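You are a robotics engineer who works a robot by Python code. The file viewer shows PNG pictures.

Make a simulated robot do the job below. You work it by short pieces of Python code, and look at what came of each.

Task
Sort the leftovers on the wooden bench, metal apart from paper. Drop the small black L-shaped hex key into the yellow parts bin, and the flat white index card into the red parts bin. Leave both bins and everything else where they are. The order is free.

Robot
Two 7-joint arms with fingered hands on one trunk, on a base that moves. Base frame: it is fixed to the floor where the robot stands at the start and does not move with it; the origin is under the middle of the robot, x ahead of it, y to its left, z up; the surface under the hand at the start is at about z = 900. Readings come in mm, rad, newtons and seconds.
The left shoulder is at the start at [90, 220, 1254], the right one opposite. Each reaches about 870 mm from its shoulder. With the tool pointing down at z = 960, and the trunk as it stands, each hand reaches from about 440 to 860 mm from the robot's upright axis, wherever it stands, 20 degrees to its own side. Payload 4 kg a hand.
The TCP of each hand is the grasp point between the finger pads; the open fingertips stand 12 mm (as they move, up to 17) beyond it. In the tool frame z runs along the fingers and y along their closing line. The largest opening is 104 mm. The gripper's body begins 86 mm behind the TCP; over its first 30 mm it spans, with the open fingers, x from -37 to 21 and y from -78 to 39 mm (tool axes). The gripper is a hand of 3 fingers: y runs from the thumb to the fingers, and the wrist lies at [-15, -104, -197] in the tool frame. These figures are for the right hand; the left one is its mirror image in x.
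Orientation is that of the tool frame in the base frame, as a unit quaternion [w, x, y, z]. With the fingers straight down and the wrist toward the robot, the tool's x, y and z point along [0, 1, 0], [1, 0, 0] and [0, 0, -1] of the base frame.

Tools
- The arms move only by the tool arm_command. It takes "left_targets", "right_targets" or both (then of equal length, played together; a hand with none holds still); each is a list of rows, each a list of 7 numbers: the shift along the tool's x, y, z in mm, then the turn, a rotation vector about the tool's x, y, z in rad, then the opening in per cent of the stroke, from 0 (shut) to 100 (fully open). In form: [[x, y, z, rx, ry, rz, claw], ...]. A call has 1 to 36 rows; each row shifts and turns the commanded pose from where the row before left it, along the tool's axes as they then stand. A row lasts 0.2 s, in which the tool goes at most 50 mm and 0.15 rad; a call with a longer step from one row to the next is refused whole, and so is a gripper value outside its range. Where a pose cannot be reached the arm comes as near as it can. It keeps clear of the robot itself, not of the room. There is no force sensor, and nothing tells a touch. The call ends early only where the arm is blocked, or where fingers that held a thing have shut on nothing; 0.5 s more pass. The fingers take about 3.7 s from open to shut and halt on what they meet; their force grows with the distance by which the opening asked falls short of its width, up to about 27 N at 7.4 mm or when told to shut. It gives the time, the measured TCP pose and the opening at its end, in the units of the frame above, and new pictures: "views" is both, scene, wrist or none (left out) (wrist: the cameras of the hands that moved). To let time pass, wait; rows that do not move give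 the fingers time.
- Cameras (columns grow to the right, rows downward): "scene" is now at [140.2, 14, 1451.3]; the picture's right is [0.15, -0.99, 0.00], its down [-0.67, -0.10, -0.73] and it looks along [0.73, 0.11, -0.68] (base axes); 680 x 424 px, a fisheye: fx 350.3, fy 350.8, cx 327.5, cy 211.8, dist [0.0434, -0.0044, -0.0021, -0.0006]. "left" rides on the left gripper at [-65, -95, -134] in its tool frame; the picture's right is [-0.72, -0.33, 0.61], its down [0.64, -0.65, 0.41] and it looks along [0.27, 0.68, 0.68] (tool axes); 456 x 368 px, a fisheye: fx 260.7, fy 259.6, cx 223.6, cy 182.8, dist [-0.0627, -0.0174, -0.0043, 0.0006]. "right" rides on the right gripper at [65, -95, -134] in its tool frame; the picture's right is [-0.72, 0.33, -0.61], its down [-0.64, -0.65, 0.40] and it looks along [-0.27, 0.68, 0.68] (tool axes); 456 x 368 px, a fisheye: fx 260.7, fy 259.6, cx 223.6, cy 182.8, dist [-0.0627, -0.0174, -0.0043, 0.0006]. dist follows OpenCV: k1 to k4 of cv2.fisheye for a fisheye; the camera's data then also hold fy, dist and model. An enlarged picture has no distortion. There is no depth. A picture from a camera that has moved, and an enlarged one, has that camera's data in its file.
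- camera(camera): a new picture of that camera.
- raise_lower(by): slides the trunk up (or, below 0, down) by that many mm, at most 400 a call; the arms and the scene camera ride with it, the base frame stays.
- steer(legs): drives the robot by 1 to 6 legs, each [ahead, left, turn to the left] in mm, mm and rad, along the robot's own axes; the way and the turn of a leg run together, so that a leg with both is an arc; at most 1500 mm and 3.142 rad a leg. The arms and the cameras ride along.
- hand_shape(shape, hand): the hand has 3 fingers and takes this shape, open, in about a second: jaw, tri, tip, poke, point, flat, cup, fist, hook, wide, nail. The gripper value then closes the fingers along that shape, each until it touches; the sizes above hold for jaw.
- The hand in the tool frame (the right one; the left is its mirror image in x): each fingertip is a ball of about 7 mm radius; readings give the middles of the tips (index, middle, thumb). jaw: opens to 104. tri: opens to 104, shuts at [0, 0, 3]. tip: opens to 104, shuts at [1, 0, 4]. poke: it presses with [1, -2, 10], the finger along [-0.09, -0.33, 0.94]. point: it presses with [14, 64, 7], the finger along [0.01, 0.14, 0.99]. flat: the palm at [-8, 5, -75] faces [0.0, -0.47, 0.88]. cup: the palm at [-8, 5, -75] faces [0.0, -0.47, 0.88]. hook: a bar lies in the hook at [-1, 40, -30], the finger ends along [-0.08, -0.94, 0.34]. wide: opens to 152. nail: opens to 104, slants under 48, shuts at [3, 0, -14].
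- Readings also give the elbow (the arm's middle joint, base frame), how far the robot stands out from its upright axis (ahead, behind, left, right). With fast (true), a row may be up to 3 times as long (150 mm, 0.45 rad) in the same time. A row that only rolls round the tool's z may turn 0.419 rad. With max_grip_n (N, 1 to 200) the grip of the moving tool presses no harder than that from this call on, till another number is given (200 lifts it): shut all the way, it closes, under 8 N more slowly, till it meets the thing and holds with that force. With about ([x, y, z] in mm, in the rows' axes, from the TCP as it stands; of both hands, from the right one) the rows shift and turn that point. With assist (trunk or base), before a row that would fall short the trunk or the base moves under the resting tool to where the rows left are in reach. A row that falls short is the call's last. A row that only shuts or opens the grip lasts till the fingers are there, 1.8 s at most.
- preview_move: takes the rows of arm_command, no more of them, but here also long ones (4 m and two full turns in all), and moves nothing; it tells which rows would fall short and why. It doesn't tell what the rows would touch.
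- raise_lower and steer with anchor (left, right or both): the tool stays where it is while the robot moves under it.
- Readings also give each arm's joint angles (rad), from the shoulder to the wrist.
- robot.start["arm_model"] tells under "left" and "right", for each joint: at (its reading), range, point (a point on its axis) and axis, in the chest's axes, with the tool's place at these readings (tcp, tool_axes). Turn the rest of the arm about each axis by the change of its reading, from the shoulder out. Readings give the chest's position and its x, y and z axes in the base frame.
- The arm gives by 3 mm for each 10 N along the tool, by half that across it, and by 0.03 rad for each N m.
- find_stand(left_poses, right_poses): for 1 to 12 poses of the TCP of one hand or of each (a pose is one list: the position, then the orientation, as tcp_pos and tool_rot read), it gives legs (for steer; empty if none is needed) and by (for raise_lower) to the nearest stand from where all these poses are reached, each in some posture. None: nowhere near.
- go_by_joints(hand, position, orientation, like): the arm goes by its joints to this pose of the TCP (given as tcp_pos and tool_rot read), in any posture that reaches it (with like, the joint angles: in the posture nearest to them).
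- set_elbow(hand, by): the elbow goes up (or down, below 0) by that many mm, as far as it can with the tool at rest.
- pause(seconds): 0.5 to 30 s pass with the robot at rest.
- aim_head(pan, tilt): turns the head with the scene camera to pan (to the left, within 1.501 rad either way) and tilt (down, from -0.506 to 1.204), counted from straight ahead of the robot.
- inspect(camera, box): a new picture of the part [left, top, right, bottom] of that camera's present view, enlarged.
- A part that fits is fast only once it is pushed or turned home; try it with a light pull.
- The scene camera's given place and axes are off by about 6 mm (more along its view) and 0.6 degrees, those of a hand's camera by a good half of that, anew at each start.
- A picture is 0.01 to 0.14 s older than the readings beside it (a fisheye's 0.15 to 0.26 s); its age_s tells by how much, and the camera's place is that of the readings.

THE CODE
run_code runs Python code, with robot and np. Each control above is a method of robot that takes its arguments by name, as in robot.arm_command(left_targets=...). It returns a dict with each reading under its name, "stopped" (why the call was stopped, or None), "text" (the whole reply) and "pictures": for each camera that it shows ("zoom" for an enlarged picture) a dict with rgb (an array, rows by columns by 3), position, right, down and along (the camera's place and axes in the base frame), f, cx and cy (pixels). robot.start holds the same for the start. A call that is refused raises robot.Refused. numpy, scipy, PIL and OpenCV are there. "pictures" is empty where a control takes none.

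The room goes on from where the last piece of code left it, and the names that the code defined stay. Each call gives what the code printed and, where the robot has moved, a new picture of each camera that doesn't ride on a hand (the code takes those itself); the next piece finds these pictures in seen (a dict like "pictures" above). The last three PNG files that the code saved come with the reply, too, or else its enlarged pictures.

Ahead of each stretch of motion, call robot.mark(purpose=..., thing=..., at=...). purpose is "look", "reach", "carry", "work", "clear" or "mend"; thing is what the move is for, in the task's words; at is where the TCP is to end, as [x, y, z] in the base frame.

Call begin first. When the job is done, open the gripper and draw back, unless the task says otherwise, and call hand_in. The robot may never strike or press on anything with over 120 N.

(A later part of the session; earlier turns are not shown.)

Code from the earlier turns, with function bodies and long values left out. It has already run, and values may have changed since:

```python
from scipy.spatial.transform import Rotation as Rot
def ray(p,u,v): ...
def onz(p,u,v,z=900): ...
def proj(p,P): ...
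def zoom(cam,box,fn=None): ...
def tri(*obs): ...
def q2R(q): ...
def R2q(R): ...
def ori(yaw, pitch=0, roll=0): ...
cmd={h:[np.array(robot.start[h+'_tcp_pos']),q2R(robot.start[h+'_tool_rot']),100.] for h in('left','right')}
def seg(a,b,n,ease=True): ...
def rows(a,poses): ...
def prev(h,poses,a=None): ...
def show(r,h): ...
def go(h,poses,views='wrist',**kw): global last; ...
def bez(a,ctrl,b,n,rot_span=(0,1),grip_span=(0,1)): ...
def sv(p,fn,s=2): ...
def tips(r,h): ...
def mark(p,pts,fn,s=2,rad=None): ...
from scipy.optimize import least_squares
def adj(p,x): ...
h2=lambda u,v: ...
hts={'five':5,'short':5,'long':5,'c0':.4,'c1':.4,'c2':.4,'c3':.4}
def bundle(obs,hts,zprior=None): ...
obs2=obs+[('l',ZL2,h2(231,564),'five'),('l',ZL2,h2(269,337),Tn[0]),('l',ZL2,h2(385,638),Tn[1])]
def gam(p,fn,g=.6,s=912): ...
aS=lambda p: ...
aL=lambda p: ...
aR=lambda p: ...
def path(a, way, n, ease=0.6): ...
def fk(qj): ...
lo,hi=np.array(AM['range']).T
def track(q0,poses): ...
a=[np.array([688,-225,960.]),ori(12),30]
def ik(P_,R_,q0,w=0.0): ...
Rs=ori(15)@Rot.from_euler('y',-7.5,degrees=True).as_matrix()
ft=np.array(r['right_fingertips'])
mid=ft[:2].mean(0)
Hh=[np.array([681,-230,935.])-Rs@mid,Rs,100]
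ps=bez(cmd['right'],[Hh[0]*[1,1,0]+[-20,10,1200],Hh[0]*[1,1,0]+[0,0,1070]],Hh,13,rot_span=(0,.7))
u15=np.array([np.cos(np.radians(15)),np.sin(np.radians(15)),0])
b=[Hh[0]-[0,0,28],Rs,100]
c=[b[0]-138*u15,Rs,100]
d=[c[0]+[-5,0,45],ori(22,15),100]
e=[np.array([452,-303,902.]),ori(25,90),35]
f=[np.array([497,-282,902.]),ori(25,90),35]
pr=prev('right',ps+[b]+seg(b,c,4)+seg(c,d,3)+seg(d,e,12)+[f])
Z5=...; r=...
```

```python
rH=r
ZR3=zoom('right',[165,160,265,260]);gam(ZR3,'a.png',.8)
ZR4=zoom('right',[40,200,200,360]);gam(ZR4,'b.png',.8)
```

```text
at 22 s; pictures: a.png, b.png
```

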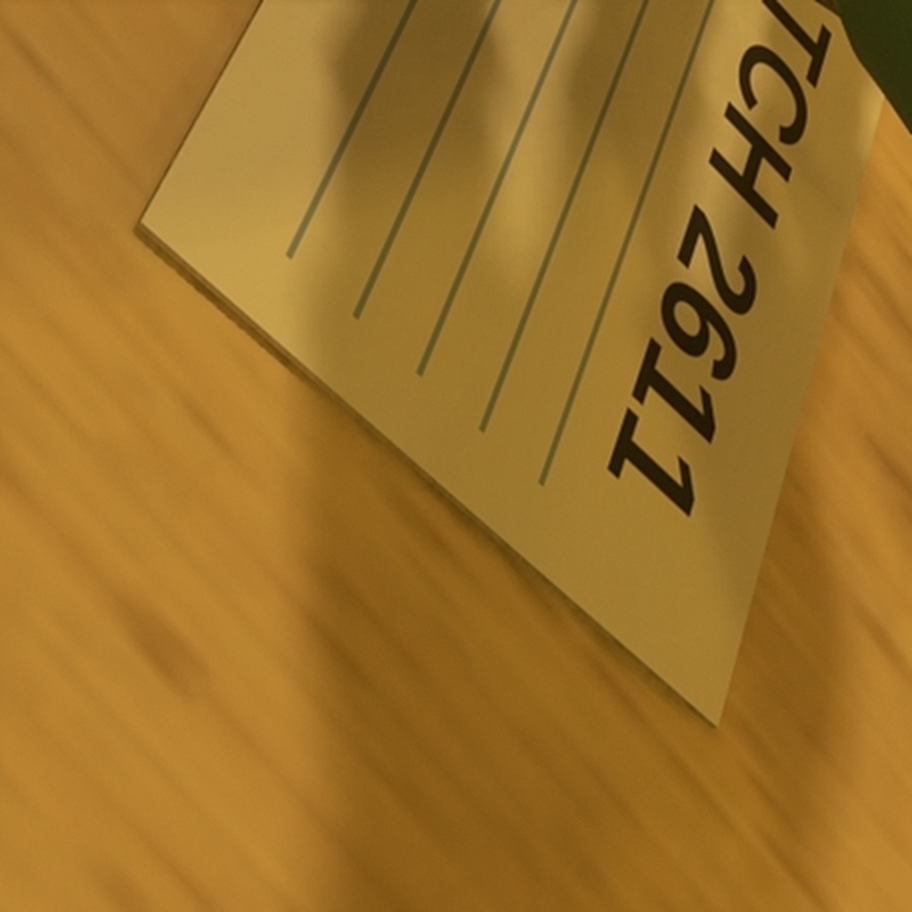

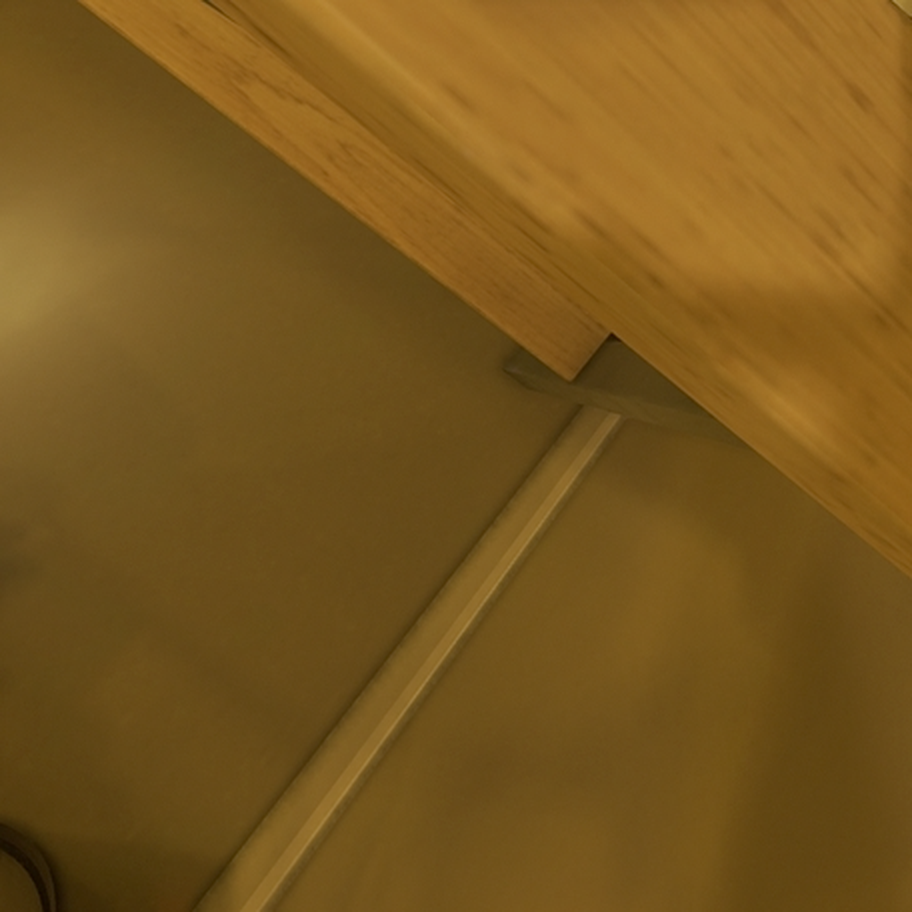

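```python
obs3=obs2+[('r',ZR3,h2(140,220),'c3'),('r',ZR3,h2(718,725),'c2')]
for k in('c0','c1','c2','c3'): hts[k]=.8
cal,P,zt=bundle(obs3,hts)
cal,P,zt=bundle(obs3,hts,(900.7,.8))
q=aR(ZR4)
print('top edge',[onz(q,*h2(*a),zt) for a in [(290,0),(912,520)]],'low edge',[onz(q,*h2(*a),zt-30) for a in [(612,333),(912,577)]])
print('scene edge',[onz(aS(Z5),*a,zt) for a in [(5,645),(675,648)]])
```

```text
z 903.6126795405352 +- 1.7591343874741383 cost 14.593520742083498
{'s': array([ 1.375,  0.794,  3.698, -0.004,  0.004,  0.007]), 'l': array([ 0.623, -1.385,  2.372,  0.001,  0.003, -0.004]), 'r': array([ 0.652,  0.843,  1.19 , -0.001,  0.004, -0.005])}
{'five': array([455.54 , 204.566, 908.613]), 'short': array([510.398, 188.151, 908.613]), 'long': array([427.315, 240.906, 908.613]), 'c0': array([ 714.733, -178.136,  904.413]), 'c1': array([ 740.819, -248.696,  904.413]), 'c2': array([ 622.139, -291.171,  904.413]), 'c3': array([ 596.76 , -220.343,  904.413])}
z 901.1988700311682 +- 0.7281743962156271 cost 15.728500342804574
{'s': array([ 0.79 ,  0.972,  3.598, -0.005,  0.003,  0.007]), 'l': array([ 0.944, -1.229,  3.54 ,  0.001,  0.001, -0.002]), 'r': array([-0.288,  0.735,  1.84 , -0.   ,  0.005, -0.005])}
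{'five': array([456.059, 206.562, 906.199]), 'short': array([511.201, 189.821, 906.199]), 'long': array([427.823, 242.805, 906.199]), 'c0': array([ 716.514, -177.583,  901.999]), 'c1': array([ 742.737, -248.365,  901.999]), 'c2': array([ 623.784, -291.276,  901.999]), 'c3': array([ 598.187, -219.925,  901.999])}
top edge [array([ 502.418, -173.92 ,  901.199]), array([ 527.593, -322.477,  901.199])] low edge [array([ 514.154, -255.096,  871.199]), array([ 530.587, -355.863,  871.199])]
scene edge [array([ 491.048, -101.493,  901.199]), array([ 526.698, -353.549,  901.199])]
at 22 s; pictures: none, as the robot has not moved
```

```python
ft=np.array(rH['right_fingertips']);mid=ft[:2].mean(0)
Rs=ori(15)@Rot.from_euler('y',0.5,degrees=True).as_matrix();print(ft@Rs.T)
pose=lambda t:[np.array(t,float)-Rs@mid,Rs,100]
ps=seg(cmd['right'],pose([681,-229,914]),2)+[pose([681,-229,909]),pose([681,-229,905.5])]
r=go('right',ps);print(tips(r,'right'));sv(r['pictures']['right'],'a.png')
gam(zoom('right',[200,105,280,185]),'b.png',.7)
```

```text
[[ 86.907  34.598  19.996]
 [105.107  16.903  20.206]
 [ 44.688  53.068  46.748]]
t 24.1 stopped None
  tcp_pos [585.6, -255.5, 887.6]
  tool_rot [-0.004, 0.607, 0.794, 0.007]
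  width 0.0
  fingertips [[10.8, 93.9, -21.7], [-9.9, 106.3, -21.2], [40.1, 56.9, -46.4]]
  joint angles [0.707, 1.189, -0.97, 1.827, -2.267, 0.808, -2.454]
  elbow [239.8, -493.9, 1158.1]
  cmd [ 584.993 -254.75   885.399] 100 rot err [-0.006  0.006 -0.004] out [704.0, 304.0, 567.0, 564.0] chest [3.7, -0.2, 1234.6]
[[ 673.333 -220.803  910.046]
 [ 690.729 -237.516  909.316]
 [ 629.89  -202.63   934.947]]
at 24 s; pictures: scene, a.png, b.png
```

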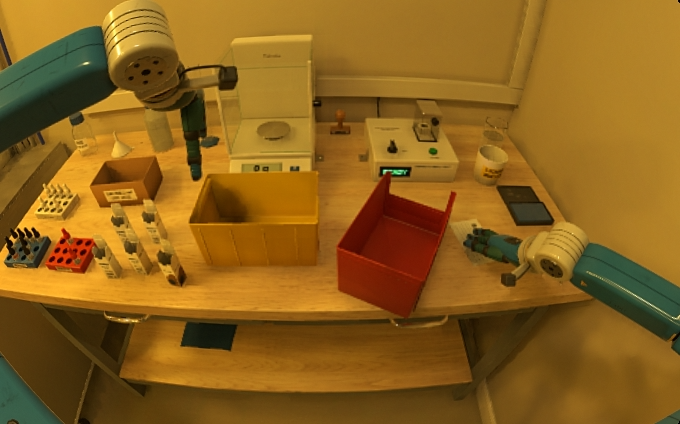

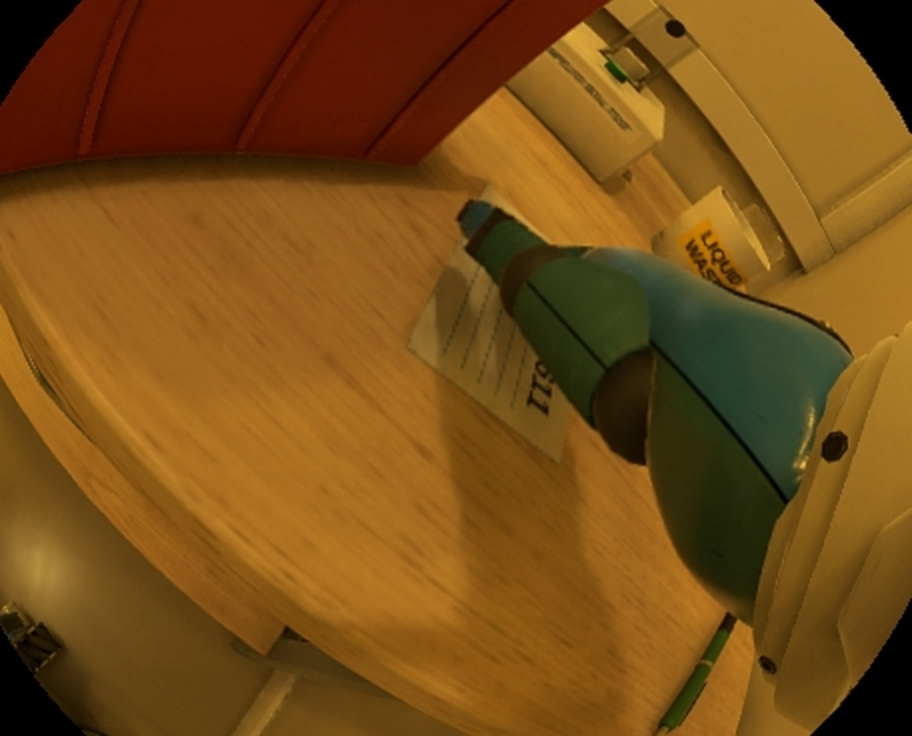

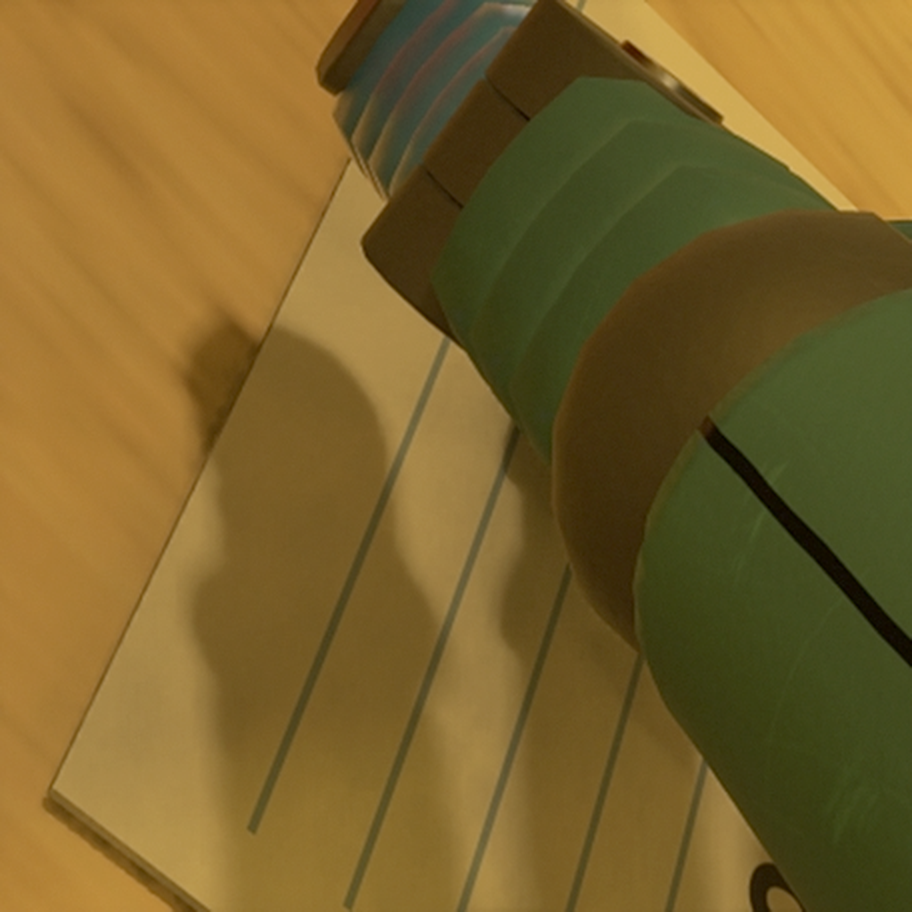

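```python
s0=cmd['right'][0].copy()
robot.mark(purpose='work',thing='index card',at=[float(v) for v in s0-138*u15])
r=go('right',seg(cmd['right'],[s0-70*u15,Rs,100],7));print(tips(r,'right'));R2=r['pictures']['right']
mark(aR(R2),[P[k]-70*u15 for k in('c0','c1','c2','c3')],'a.png')
```

```text
t 26.0 stopped None
  tcp_pos [517.7, -272.3, 886.6]
  tool_rot [0.0, 0.608, 0.794, 0.008]
  width 0.0
  fingertips [[10.8, 93.9, -21.7], [-11.3, 106.0, -19.6], [40.1, 56.9, -46.4]]
  joint angles [0.553, 1.358, -0.932, 2.056, -2.37, 0.764, -2.323]
  elbow [190.6, -521.7, 1181.6]
  cmd [ 517.379 -272.868  885.399] 100.0 rot err [-0.013  0.001 -0.002] out [635.0, 304.0, 567.0, 590.0] chest [1.9, 0.7, 1234.0]
[[ 605.318 -237.673  909.595]
 [ 622.783 -255.827  907.434]
 [ 561.719 -219.347  934.107]]
at 26 s; pictures: scene, a.png
```

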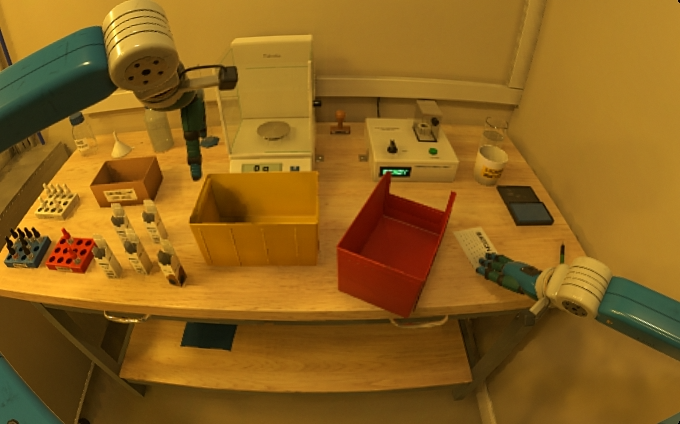

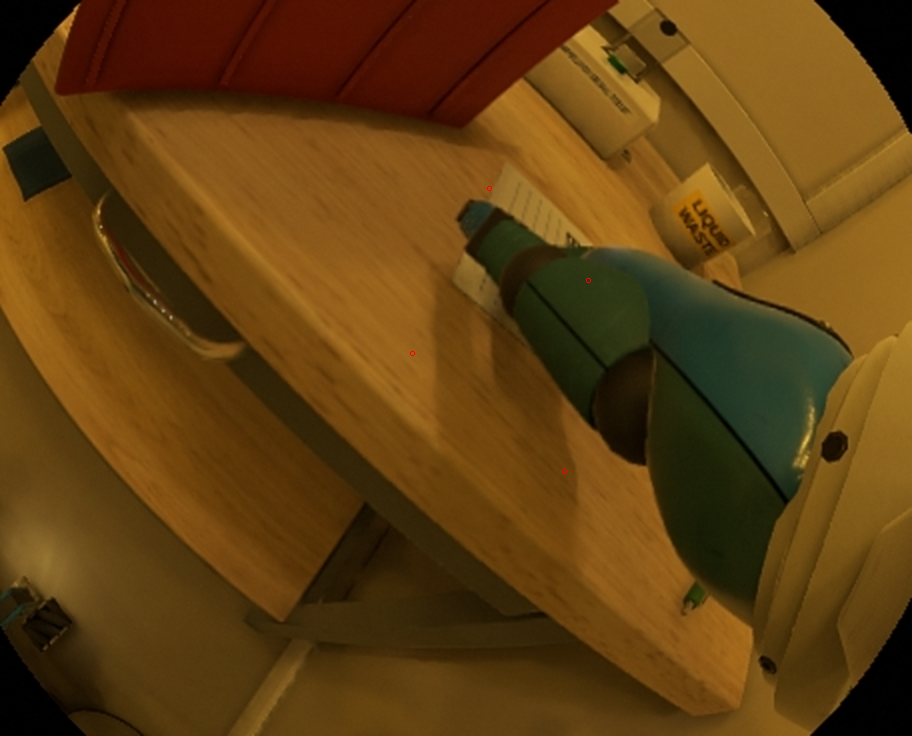

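```python
q=aR(R2);c0=onz(q,506/2,162/2,902);c3=onz(q,452/2,281/2,902);print(c0,c3,c0-P['c0'],c3-P['c3'])
Z6=zoom('scene',[440,210,530,300]);gam(Z6,'a.png',.7)
gam(zoom('right',[210,70,310,170]),'b.png',.7)
```

```text
[ 688.017 -184.224  902.   ] [ 572.335 -225.82   902.   ] [-28.498  -6.641   0.001] [-25.852  -5.895   0.001]
at 26 s; pictures: a.png, b.png
```

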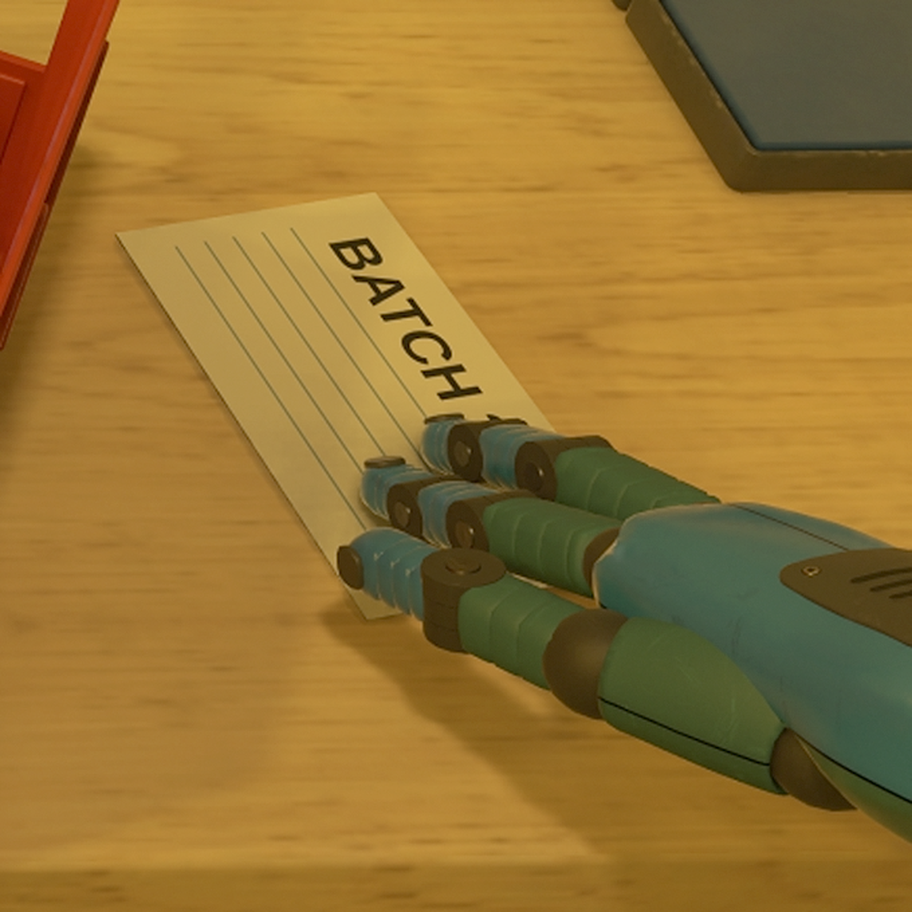

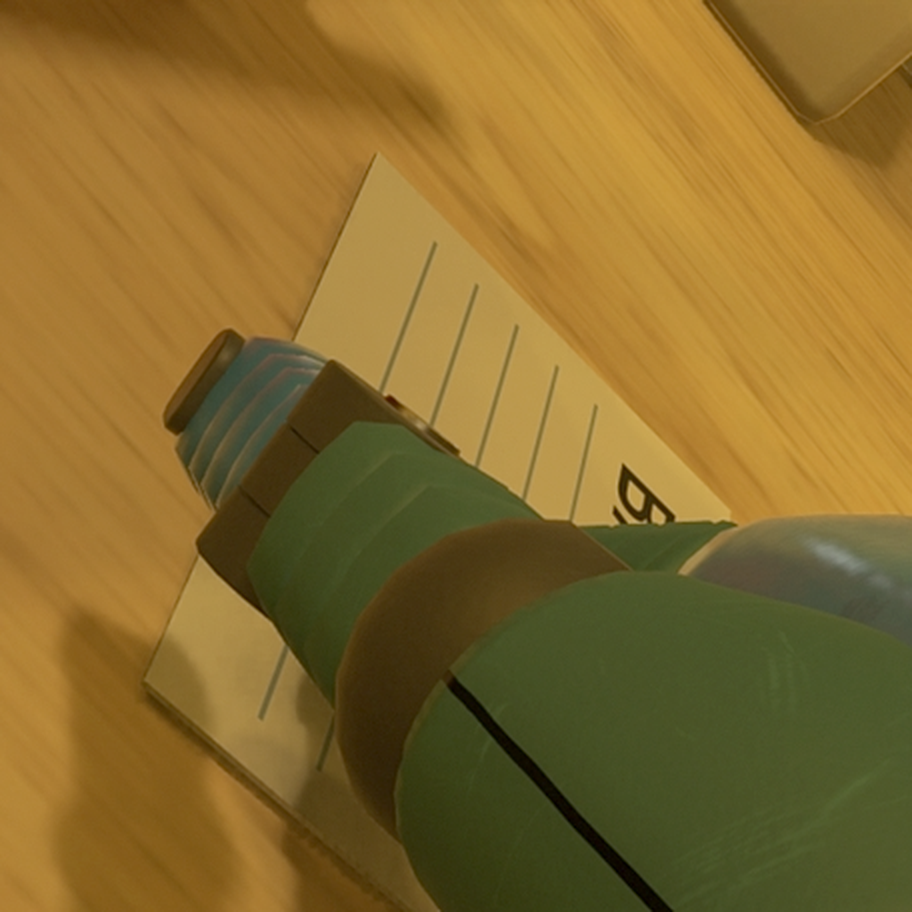

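```python
robot.mark(purpose='mend',thing='index card',at=[float(v) for v in pose([686,-225,902])[0]])
ps=[pose(t) for t in ([616,-246,915],[634,-241,921],[660,-233,922],[680,-227,918],[686,-225,910],[686,-225,905],[686,-225,902])]
r=go('right',ps);print(tips(r,'right'));Ra=r['pictures']['right']
s0=cmd['right'][0].copy()
robot.mark(purpose='work',thing='index card',at=[float(v) for v in s0-110*u15])
r=go('right',seg(cmd['right'],[s0-36*u15,Rs,100],5,ease=False));print(tips(r,'right'));R2=r['pictures']['right']
mark(aR(Ra),[P[k]-27*u15 for k in('c0','c1','c2','c3')],'a.png')
mark(aR(R2),[P[k]-63*u15 for k in('c0','c1','c2','c3')],'b.png')
```

```text
t 27.9 stopped None
  tcp_pos [591.2, -250.1, 885.6]
  tool_rot [0.003, 0.606, 0.795, 0.013]
  width 0.0
  fingertips [[10.8, 93.9, -21.7], [-10.1, 106.4, -19.4], [40.1, 56.9, -46.4]]
  joint angles [0.707, 1.168, -0.97, 1.815, -2.295, 0.799, -2.445]
  elbow [244.0, -488.8, 1152.9]
  cmd [ 589.993 -250.75   881.899] 100 rot err [-0.024  0.002 -0.006] out [707.0, 304.0, 567.0, 560.0] chest [0.8, -0.3, 1234.6]
[[ 678.411 -215.194  909.695]
 [ 696.049 -231.996  907.47 ]
 [ 634.468 -197.162  933.808]]
t 29.4 stopped None
  tcp_pos [557.2, -259.7, 882.3]
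  tool_rot [0.001, 0.607, 0.794, 0.009]
  width 0.0
  fingertips [[12.1, 97.1, -26.1], [-10.0, 108.5, -23.1], [40.1, 56.9, -46.4]]
  joint angles [0.637, 1.25, -0.958, 1.927, -2.328, 0.791, -2.389]
  elbow [219.4, -505.9, 1162.8]
  cmd [ 555.22  -260.068  881.899] 100.0 rot err [-0.015  0.001 -0.004] out [676.0, 304.0, 567.0, 575.0] chest [3.2, -0.5, 1234.0]
[[ 647.39  -222.909  910.016]
 [ 664.225 -241.205  906.987]
 [ 601.002 -206.696  929.95 ]]
at 29 s; pictures: scene, a.png, b.png
```

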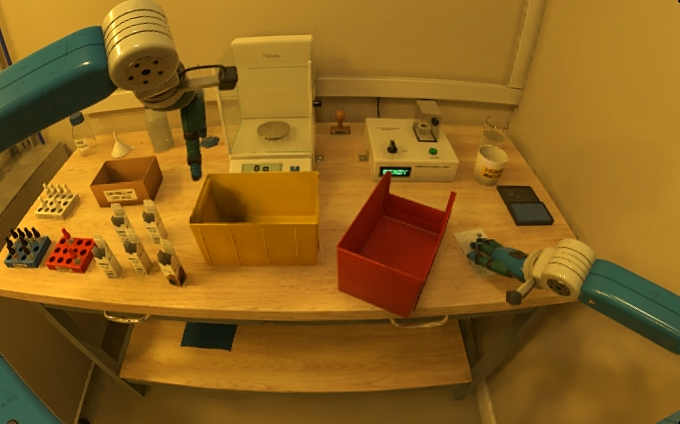

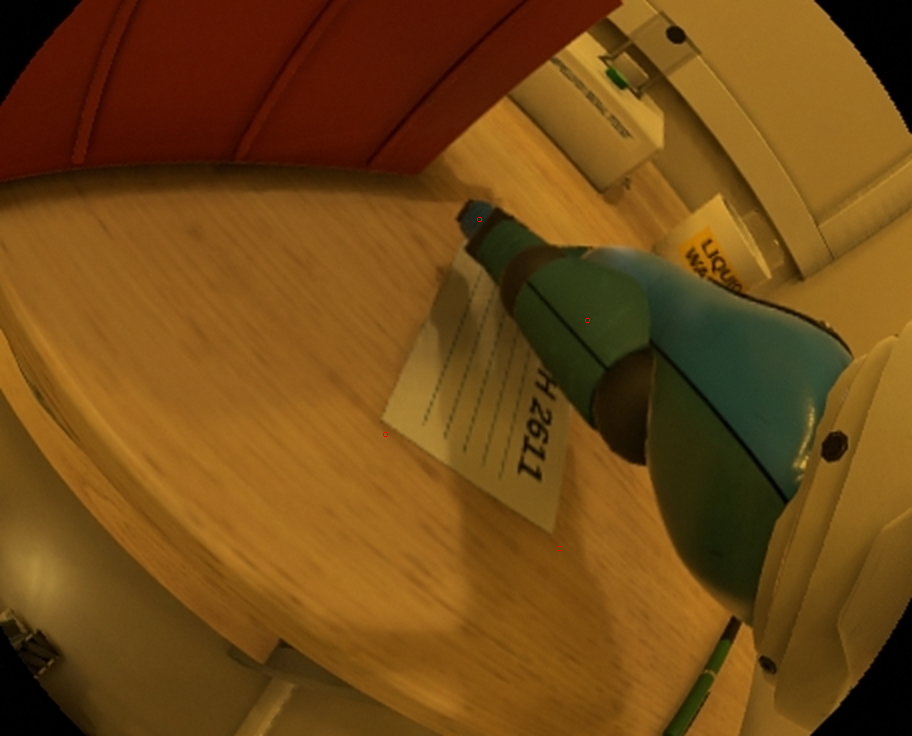

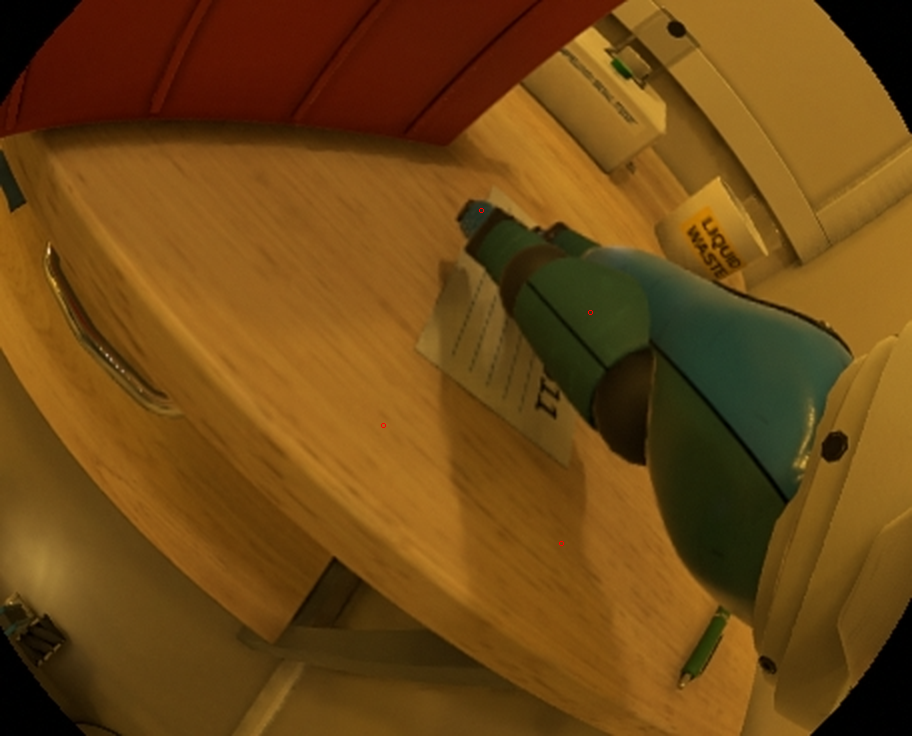

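```python
for p_,pts in((Ra,[(381,420),(554,533)]),(R2,[(416,348),(568,465)])):
    print([onz(aR(p_),*h2(*a),902) for a in pts],p_['age_s'],p_['position'])
rr=robot.camera(camera='right');print(rr['text']);R3=rr['pictures']['right'];sv(R3,'a.png')
Z6=zoom('scene',[445,215,515,285]);gam(Z6,'b.png',.7)
```

```text
[array([ 574.073, -223.116,  902.   ]), array([ 600.638, -293.031,  902.   ])] 0.186 [ 480.1 -212.  1018.7]
[array([ 566.668, -224.982,  902.   ]), array([ 591.941, -293.781,  902.   ])] 0.179 [ 447.5 -223.  1016.7]
taken
at 29 s; pictures: a.png, b.png
```

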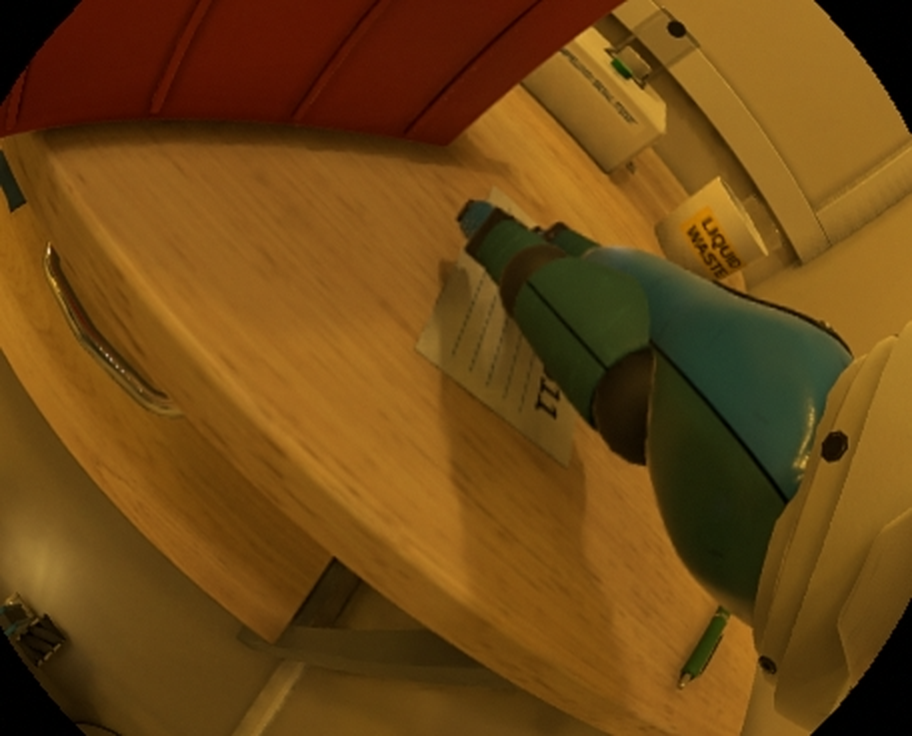

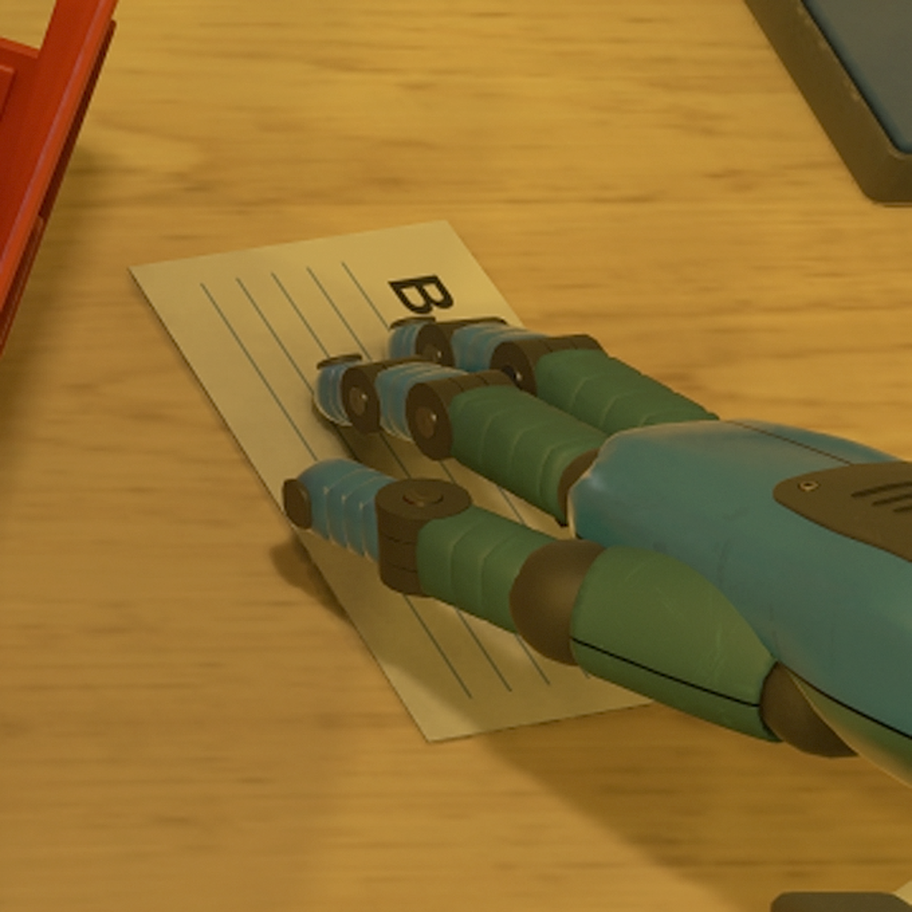

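```python
r=go('right',[[cmd['right'][0]+[0,0,5],Rs,100]]);print(tips(r,'right'))
```

```text
t 30.1 stopped None
  tcp_pos [556.8, -259.4, 887.3]
  tool_rot [-0.001, 0.607, 0.795, 0.007]
  width 96.1
  fingertips [[12.3, 96.1, -24.4], [-10.5, 105.8, -19.7], [40.1, 56.9, -46.4]]
  joint angles [0.644, 1.258, -0.955, 1.936, -2.314, 0.798, -2.391]
  elbow [219.4, -507.9, 1165.7]
  cmd [ 555.22  -260.068  886.899] 100 rot err [-0.01   0.001 -0.005] out [673.0, 304.0, 567.0, 576.0] chest [3.4, -0.4, 1234.0]
[[ 646.092 -222.525  912.774]
 [ 661.489 -241.905  907.941]
 [ 600.802 -206.305  934.664]]
at 30 s; pictures: scene
```

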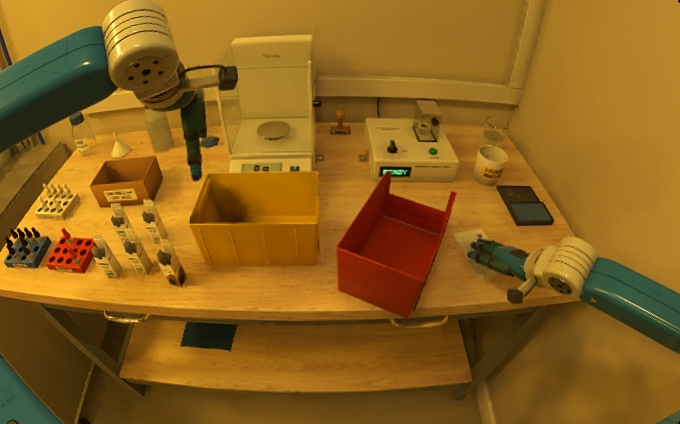

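```python
s1=cmd['right'][0].copy()
r=go('right',seg(cmd['right'],[s1-30*u15,Rs,100],3,ease=False));print(tips(r,'right'));R2=r['pictures']['right']
mark(aR(R2),[np.array(k)-30*u15 for k in([566.7,-225,902],[591.9,-293.8,902])],'b.png')
```

```text
t 31.2 stopped None
  tcp_pos [526.8, -268.6, 887.2]
  tool_rot [0.0, 0.606, 0.795, 0.01]
  width 96.1
  fingertips [[12.3, 96.1, -24.4], [-10.5, 105.8, -19.7], [40.1, 56.9, -46.4]]
  joint angles [0.576, 1.332, -0.937, 2.032, -2.36, 0.777, -2.335]
  elbow [194.0, -519.5, 1177.0]
  cmd [ 526.242 -267.832  886.899] 100.0 rot err [-0.016  0.003 -0.006] out [644.0, 304.0, 567.0, 587.0] chest [3.2, -0.6, 1234.0]
[[ 615.899 -231.676  913.273]
 [ 631.352 -251.015  908.452]
 [ 570.469 -215.605  934.982]]
at 31 s; pictures: scene, b.png
```

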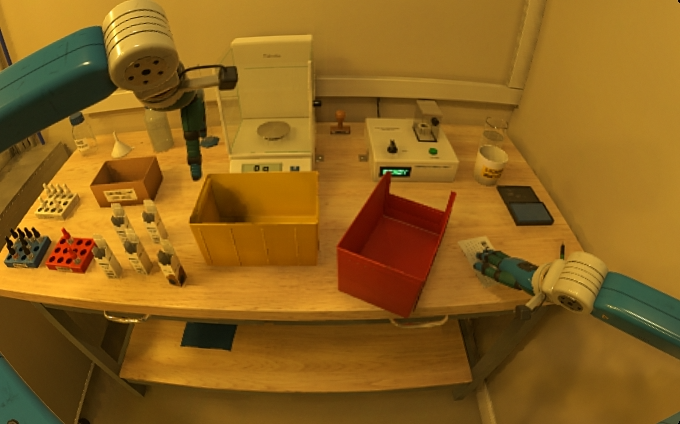

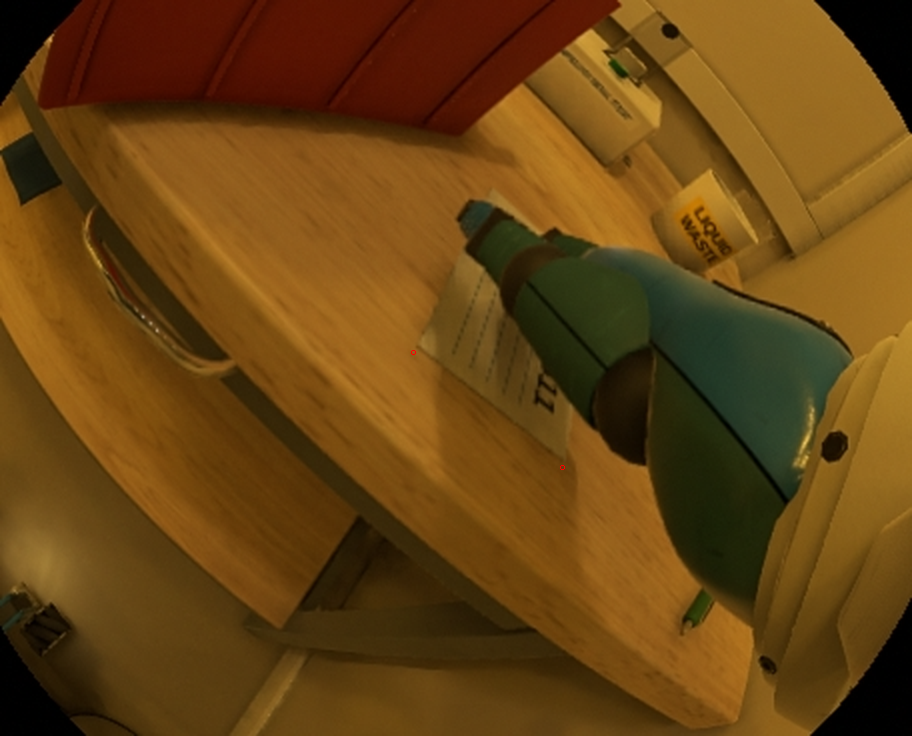

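```python
cs=np.array([onz(aR(R2),*h2(*a),902) for a in [(418,346),(565,458)]]);print(cs)
nrm=np.array([.987,.161,0]);E0=np.array([521.5,-292,902.])
print('edge',[(onz(aR(R2),*h2(*a),901)-E0)@nrm for a in [(330,360),(420,460),(560,590)]])
dist=(cs.mean(0)-E0)@nrm;print(dist)
s1=cmd['right'][0].copy();L_=dist+43
robot.mark(purpose='work',thing='index card',at=[float(v) for v in s1-L_*u15])
r=go('right',seg(cmd['right'],[s1-L_*u15,Rs,100],8,ease=False));print(tips(r,'right'));R2=r['pictures']['right']
mark(aR(R2),[k-L_*u15 for k in cs],'b.png')
Z6=zoom('scene',[445,245,545,345]);gam(Z6,'a.png',.7)
```

```text
[[ 541.35  -232.033  902.   ]
 [ 567.415 -300.349  902.   ]]
edge [np.float64(0.14190043701631866), np.float64(-3.0976593752622565), np.float64(-4.7579075820397465)]
36.609928510328636
t 33.3 stopped None
  tcp_pos [450.5, -287.3, 888.6]
  tool_rot [0.001, 0.606, 0.795, 0.01]
  width 96.1
  fingertips [[12.3, 96.1, -24.4], [-10.4, 103.7, -17.3], [40.1, 56.9, -46.4]]
  joint angles [0.372, 1.539, -0.883, 2.253, -2.508, 0.688, -2.168]
  elbow [143.1, -537.3, 1216.8]
  cmd [ 449.345 -288.437  886.899] 100.0 rot err [-0.017  0.002 -0.006] out [601.0, 304.0, 567.0, 609.0] chest [2.7, -0.5, 1234.0]
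[[ 539.558 -250.346  914.77 ]
 [ 553.    -270.116  907.563]
 [ 494.094 -234.248  936.387]]
at 33 s; pictures: scene, b.png, a.png
```

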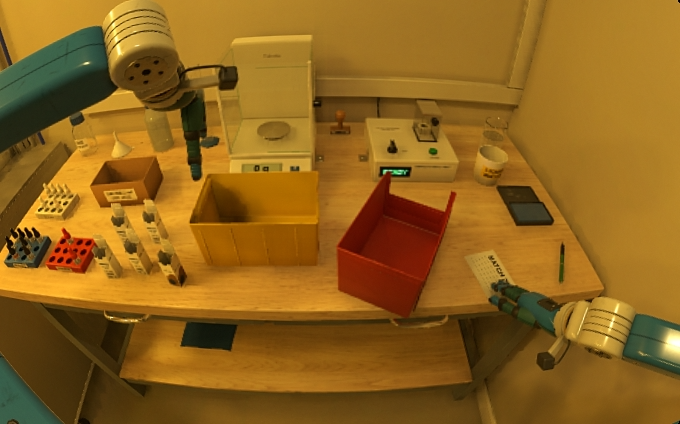

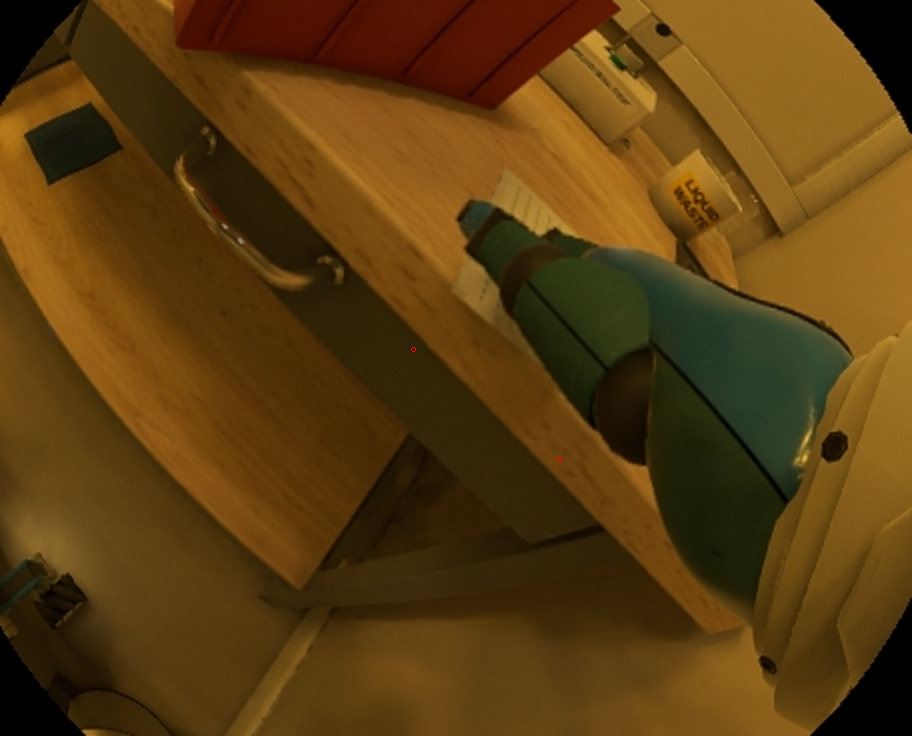

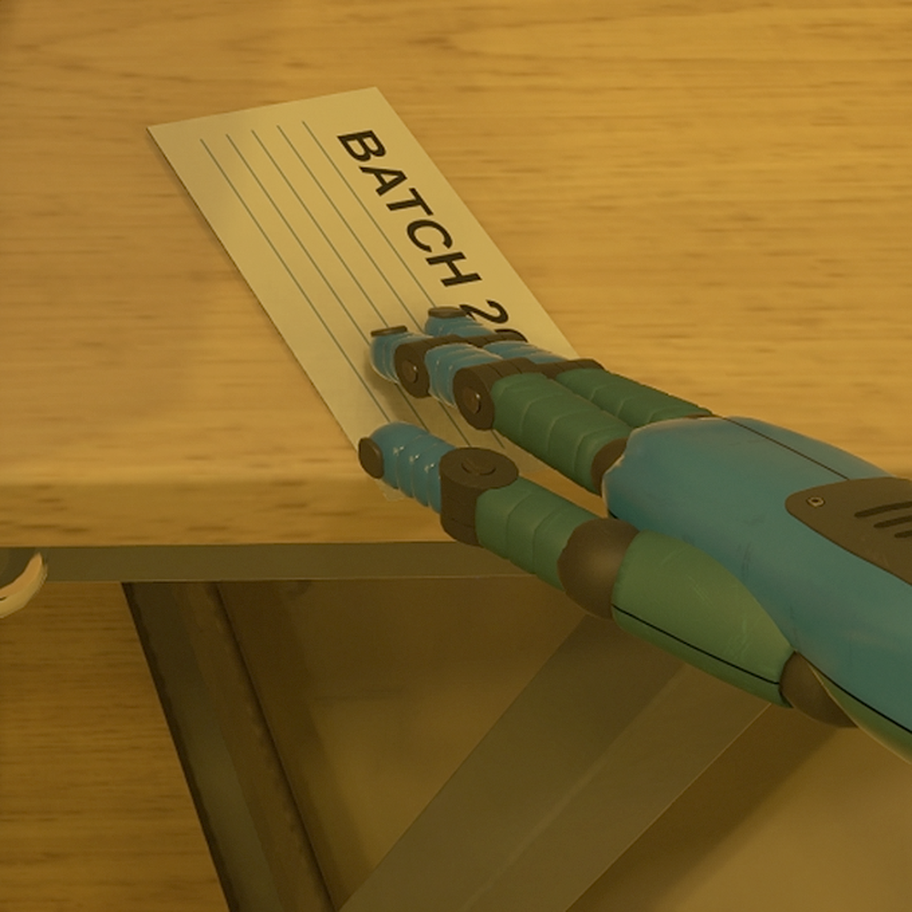

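```python
s_=680/912
cS=[onz(aS(Z6),a[0]*s_,a[1]*s_,902) for a in [(147,127),(377,87),(387,500)]];print(cS)
print('edge scene',[(onz(aS(Z6),a[0]*s_,a[1]*s_,901)-E0)@nrm for a in [(100,485),(330,483)]])
ZR5=zoom('right',[215,70,305,160]);gam(ZR5,'a.png',.7)
print([onz(aR(R2),*h2(*a),902) for a in [(506,168),(451,291)]])
```

```text
[array([ 623.357, -201.626,  902.   ]), array([ 649.393, -272.584,  902.   ]), array([ 504.494, -244.392,  902.   ])]
edge scene [np.float64(-3.0099665201288515), np.float64(-3.3829558081488966)]
[array([ 618.455, -201.77 ,  902.   ]), array([ 500.899, -243.751,  902.   ])]
at 33 s; pictures: a.png
```

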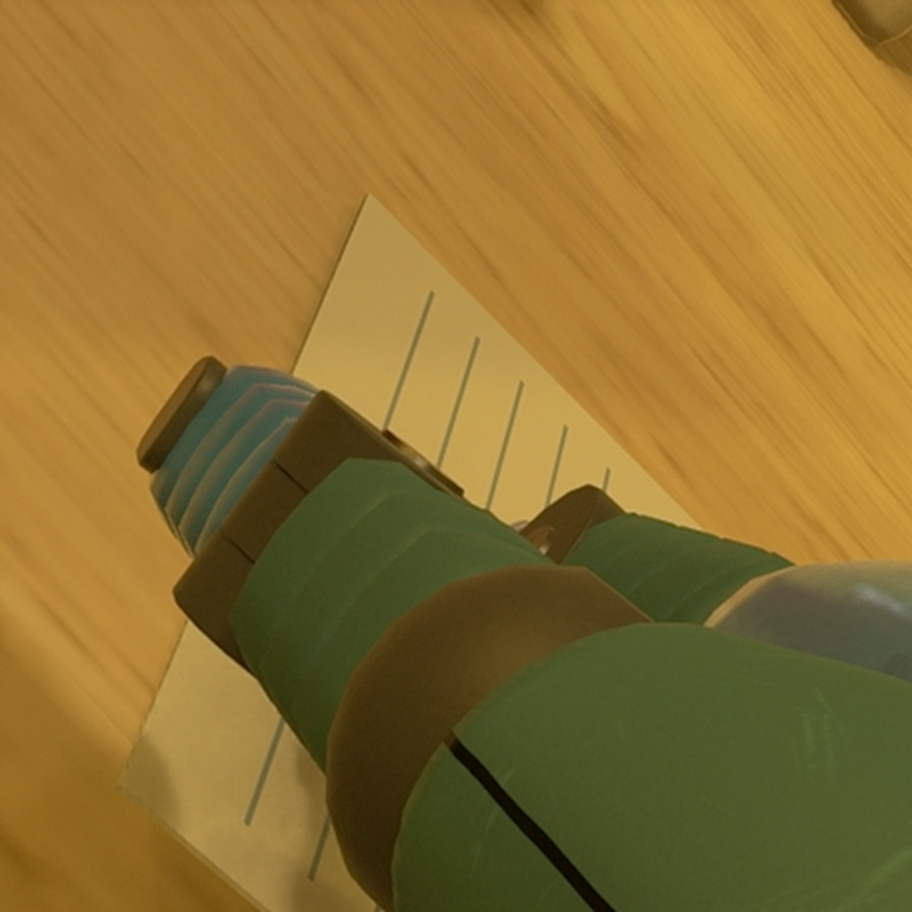

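```python
u=np.array([.941,.338,0]);mt=np.array([-10.5,105.5,-19.7])
tcp=np.array([642.3,-234.7,0])-Rs@mt;tcp[2]=885.9;print(tcp)
s1=cmd['right'][0].copy()
robot.mark(purpose='mend',thing='index card',at=[float(v) for v in tcp])
ps=[[np.r_[(s1+(tcp-s1)*f_)[:2],z],Rs,100] for f_,z in((0,897),(.2,902),(.55,903),(.88,900),(1,892),(1,885.9))]
r=go('right',ps);print(tips(r,'right'))
Z6=zoom('scene',[445,230,535,320]);gam(Z6,'a.png',.7);sv(r['pictures']['right'],'b.png')
```

```text
[ 537.633 -251.698  885.9  ]
t 35.1 stopped None
  tcp_pos [539.2, -253.3, 887.0]
  tool_rot [-0.004, 0.607, 0.794, 0.005]
  width 96.1
  fingertips [[12.3, 96.1, -24.4], [-10.9, 105.5, -19.8], [40.1, 56.9, -46.4]]
  joint angles [0.609, 1.269, -0.937, 2.0, -2.356, 0.829, -2.346]
  elbow [211.9, -506.8, 1163.8]
  cmd [ 537.633 -251.698  885.9  ] 100 rot err [-0.003  0.004 -0.004] out [656.0, 304.0, 567.0, 579.0] chest [3.7, -0.7, 1234.0]
[[ 628.717 -216.541  911.848]
 [ 643.871 -236.403  906.989]
 [ 583.604 -200.279  934.071]]
at 35 s; pictures: scene, a.png, b.png
```

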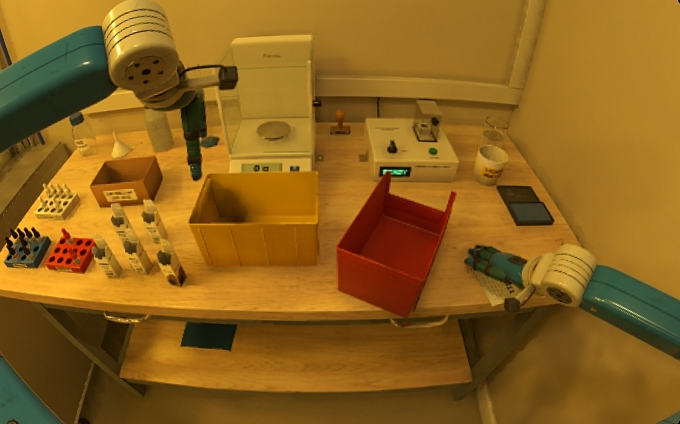

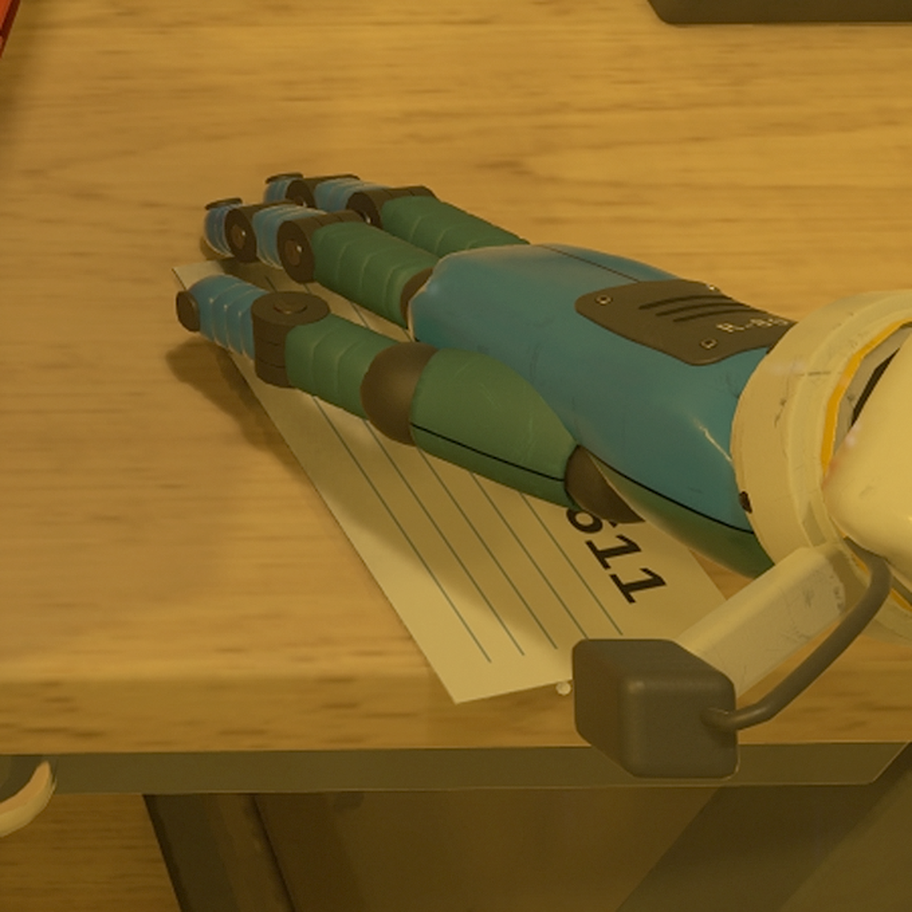

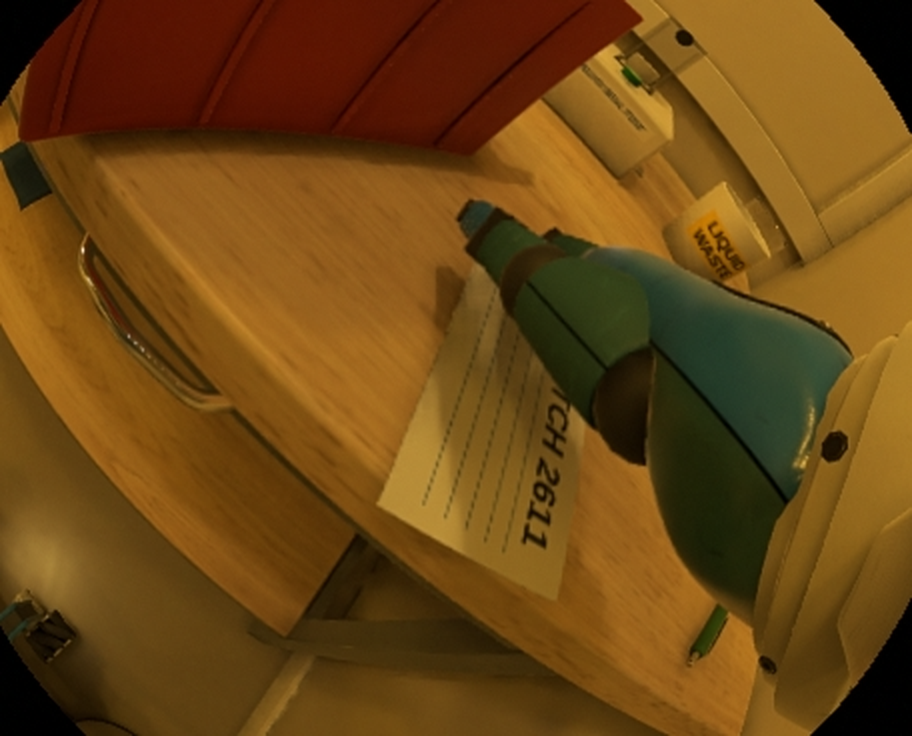

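```python
s1=cmd['right'][0].copy()
robot.mark(purpose='work',thing='index card',at=[float(v) for v in s1-47*u])
ps=[[s1-d_*u-[0,0,dz],Rs,100] for d_,dz in((5,.7),(13,1),(22,1),(31,1.1),(40,1.2),(47,1.2))]
r=go('right',ps);print(tips(r,'right'));R2=r['pictures']['right']
Z6=zoom('scene',[445,245,545,345]);gam(Z6,'a.png',.7)
mark(aR(R2),[np.array(k)-42*u for k in([503,-244.2,902],[528.7,-315.7,902])],'b.png')
```

```text
t 36.8 stopped None
  tcp_pos [494.3, -267.7, 885.2]
  tool_rot [-0.004, 0.607, 0.794, 0.006]
  width 96.1
  fingertips [[12.3, 96.1, -24.4], [-11.3, 107.1, -21.6], [40.1, 56.9, -46.4]]
  joint angles [0.496, 1.389, -0.911, 2.135, -2.424, 0.78, -2.265]
  elbow [177.8, -527.2, 1183.9]
  cmd [ 493.406 -267.584  884.7  ] 100 rot err [-0.005  0.005 -0.004] out [611.0, 304.0, 566.0, 595.0] chest [3.3, -0.8, 1234.0]
[[ 583.787 -230.981  910.215]
 [ 600.594 -250.828  907.144]
 [ 538.647 -214.754  932.409]]
at 37 s; pictures: scene, a.png, b.png
```

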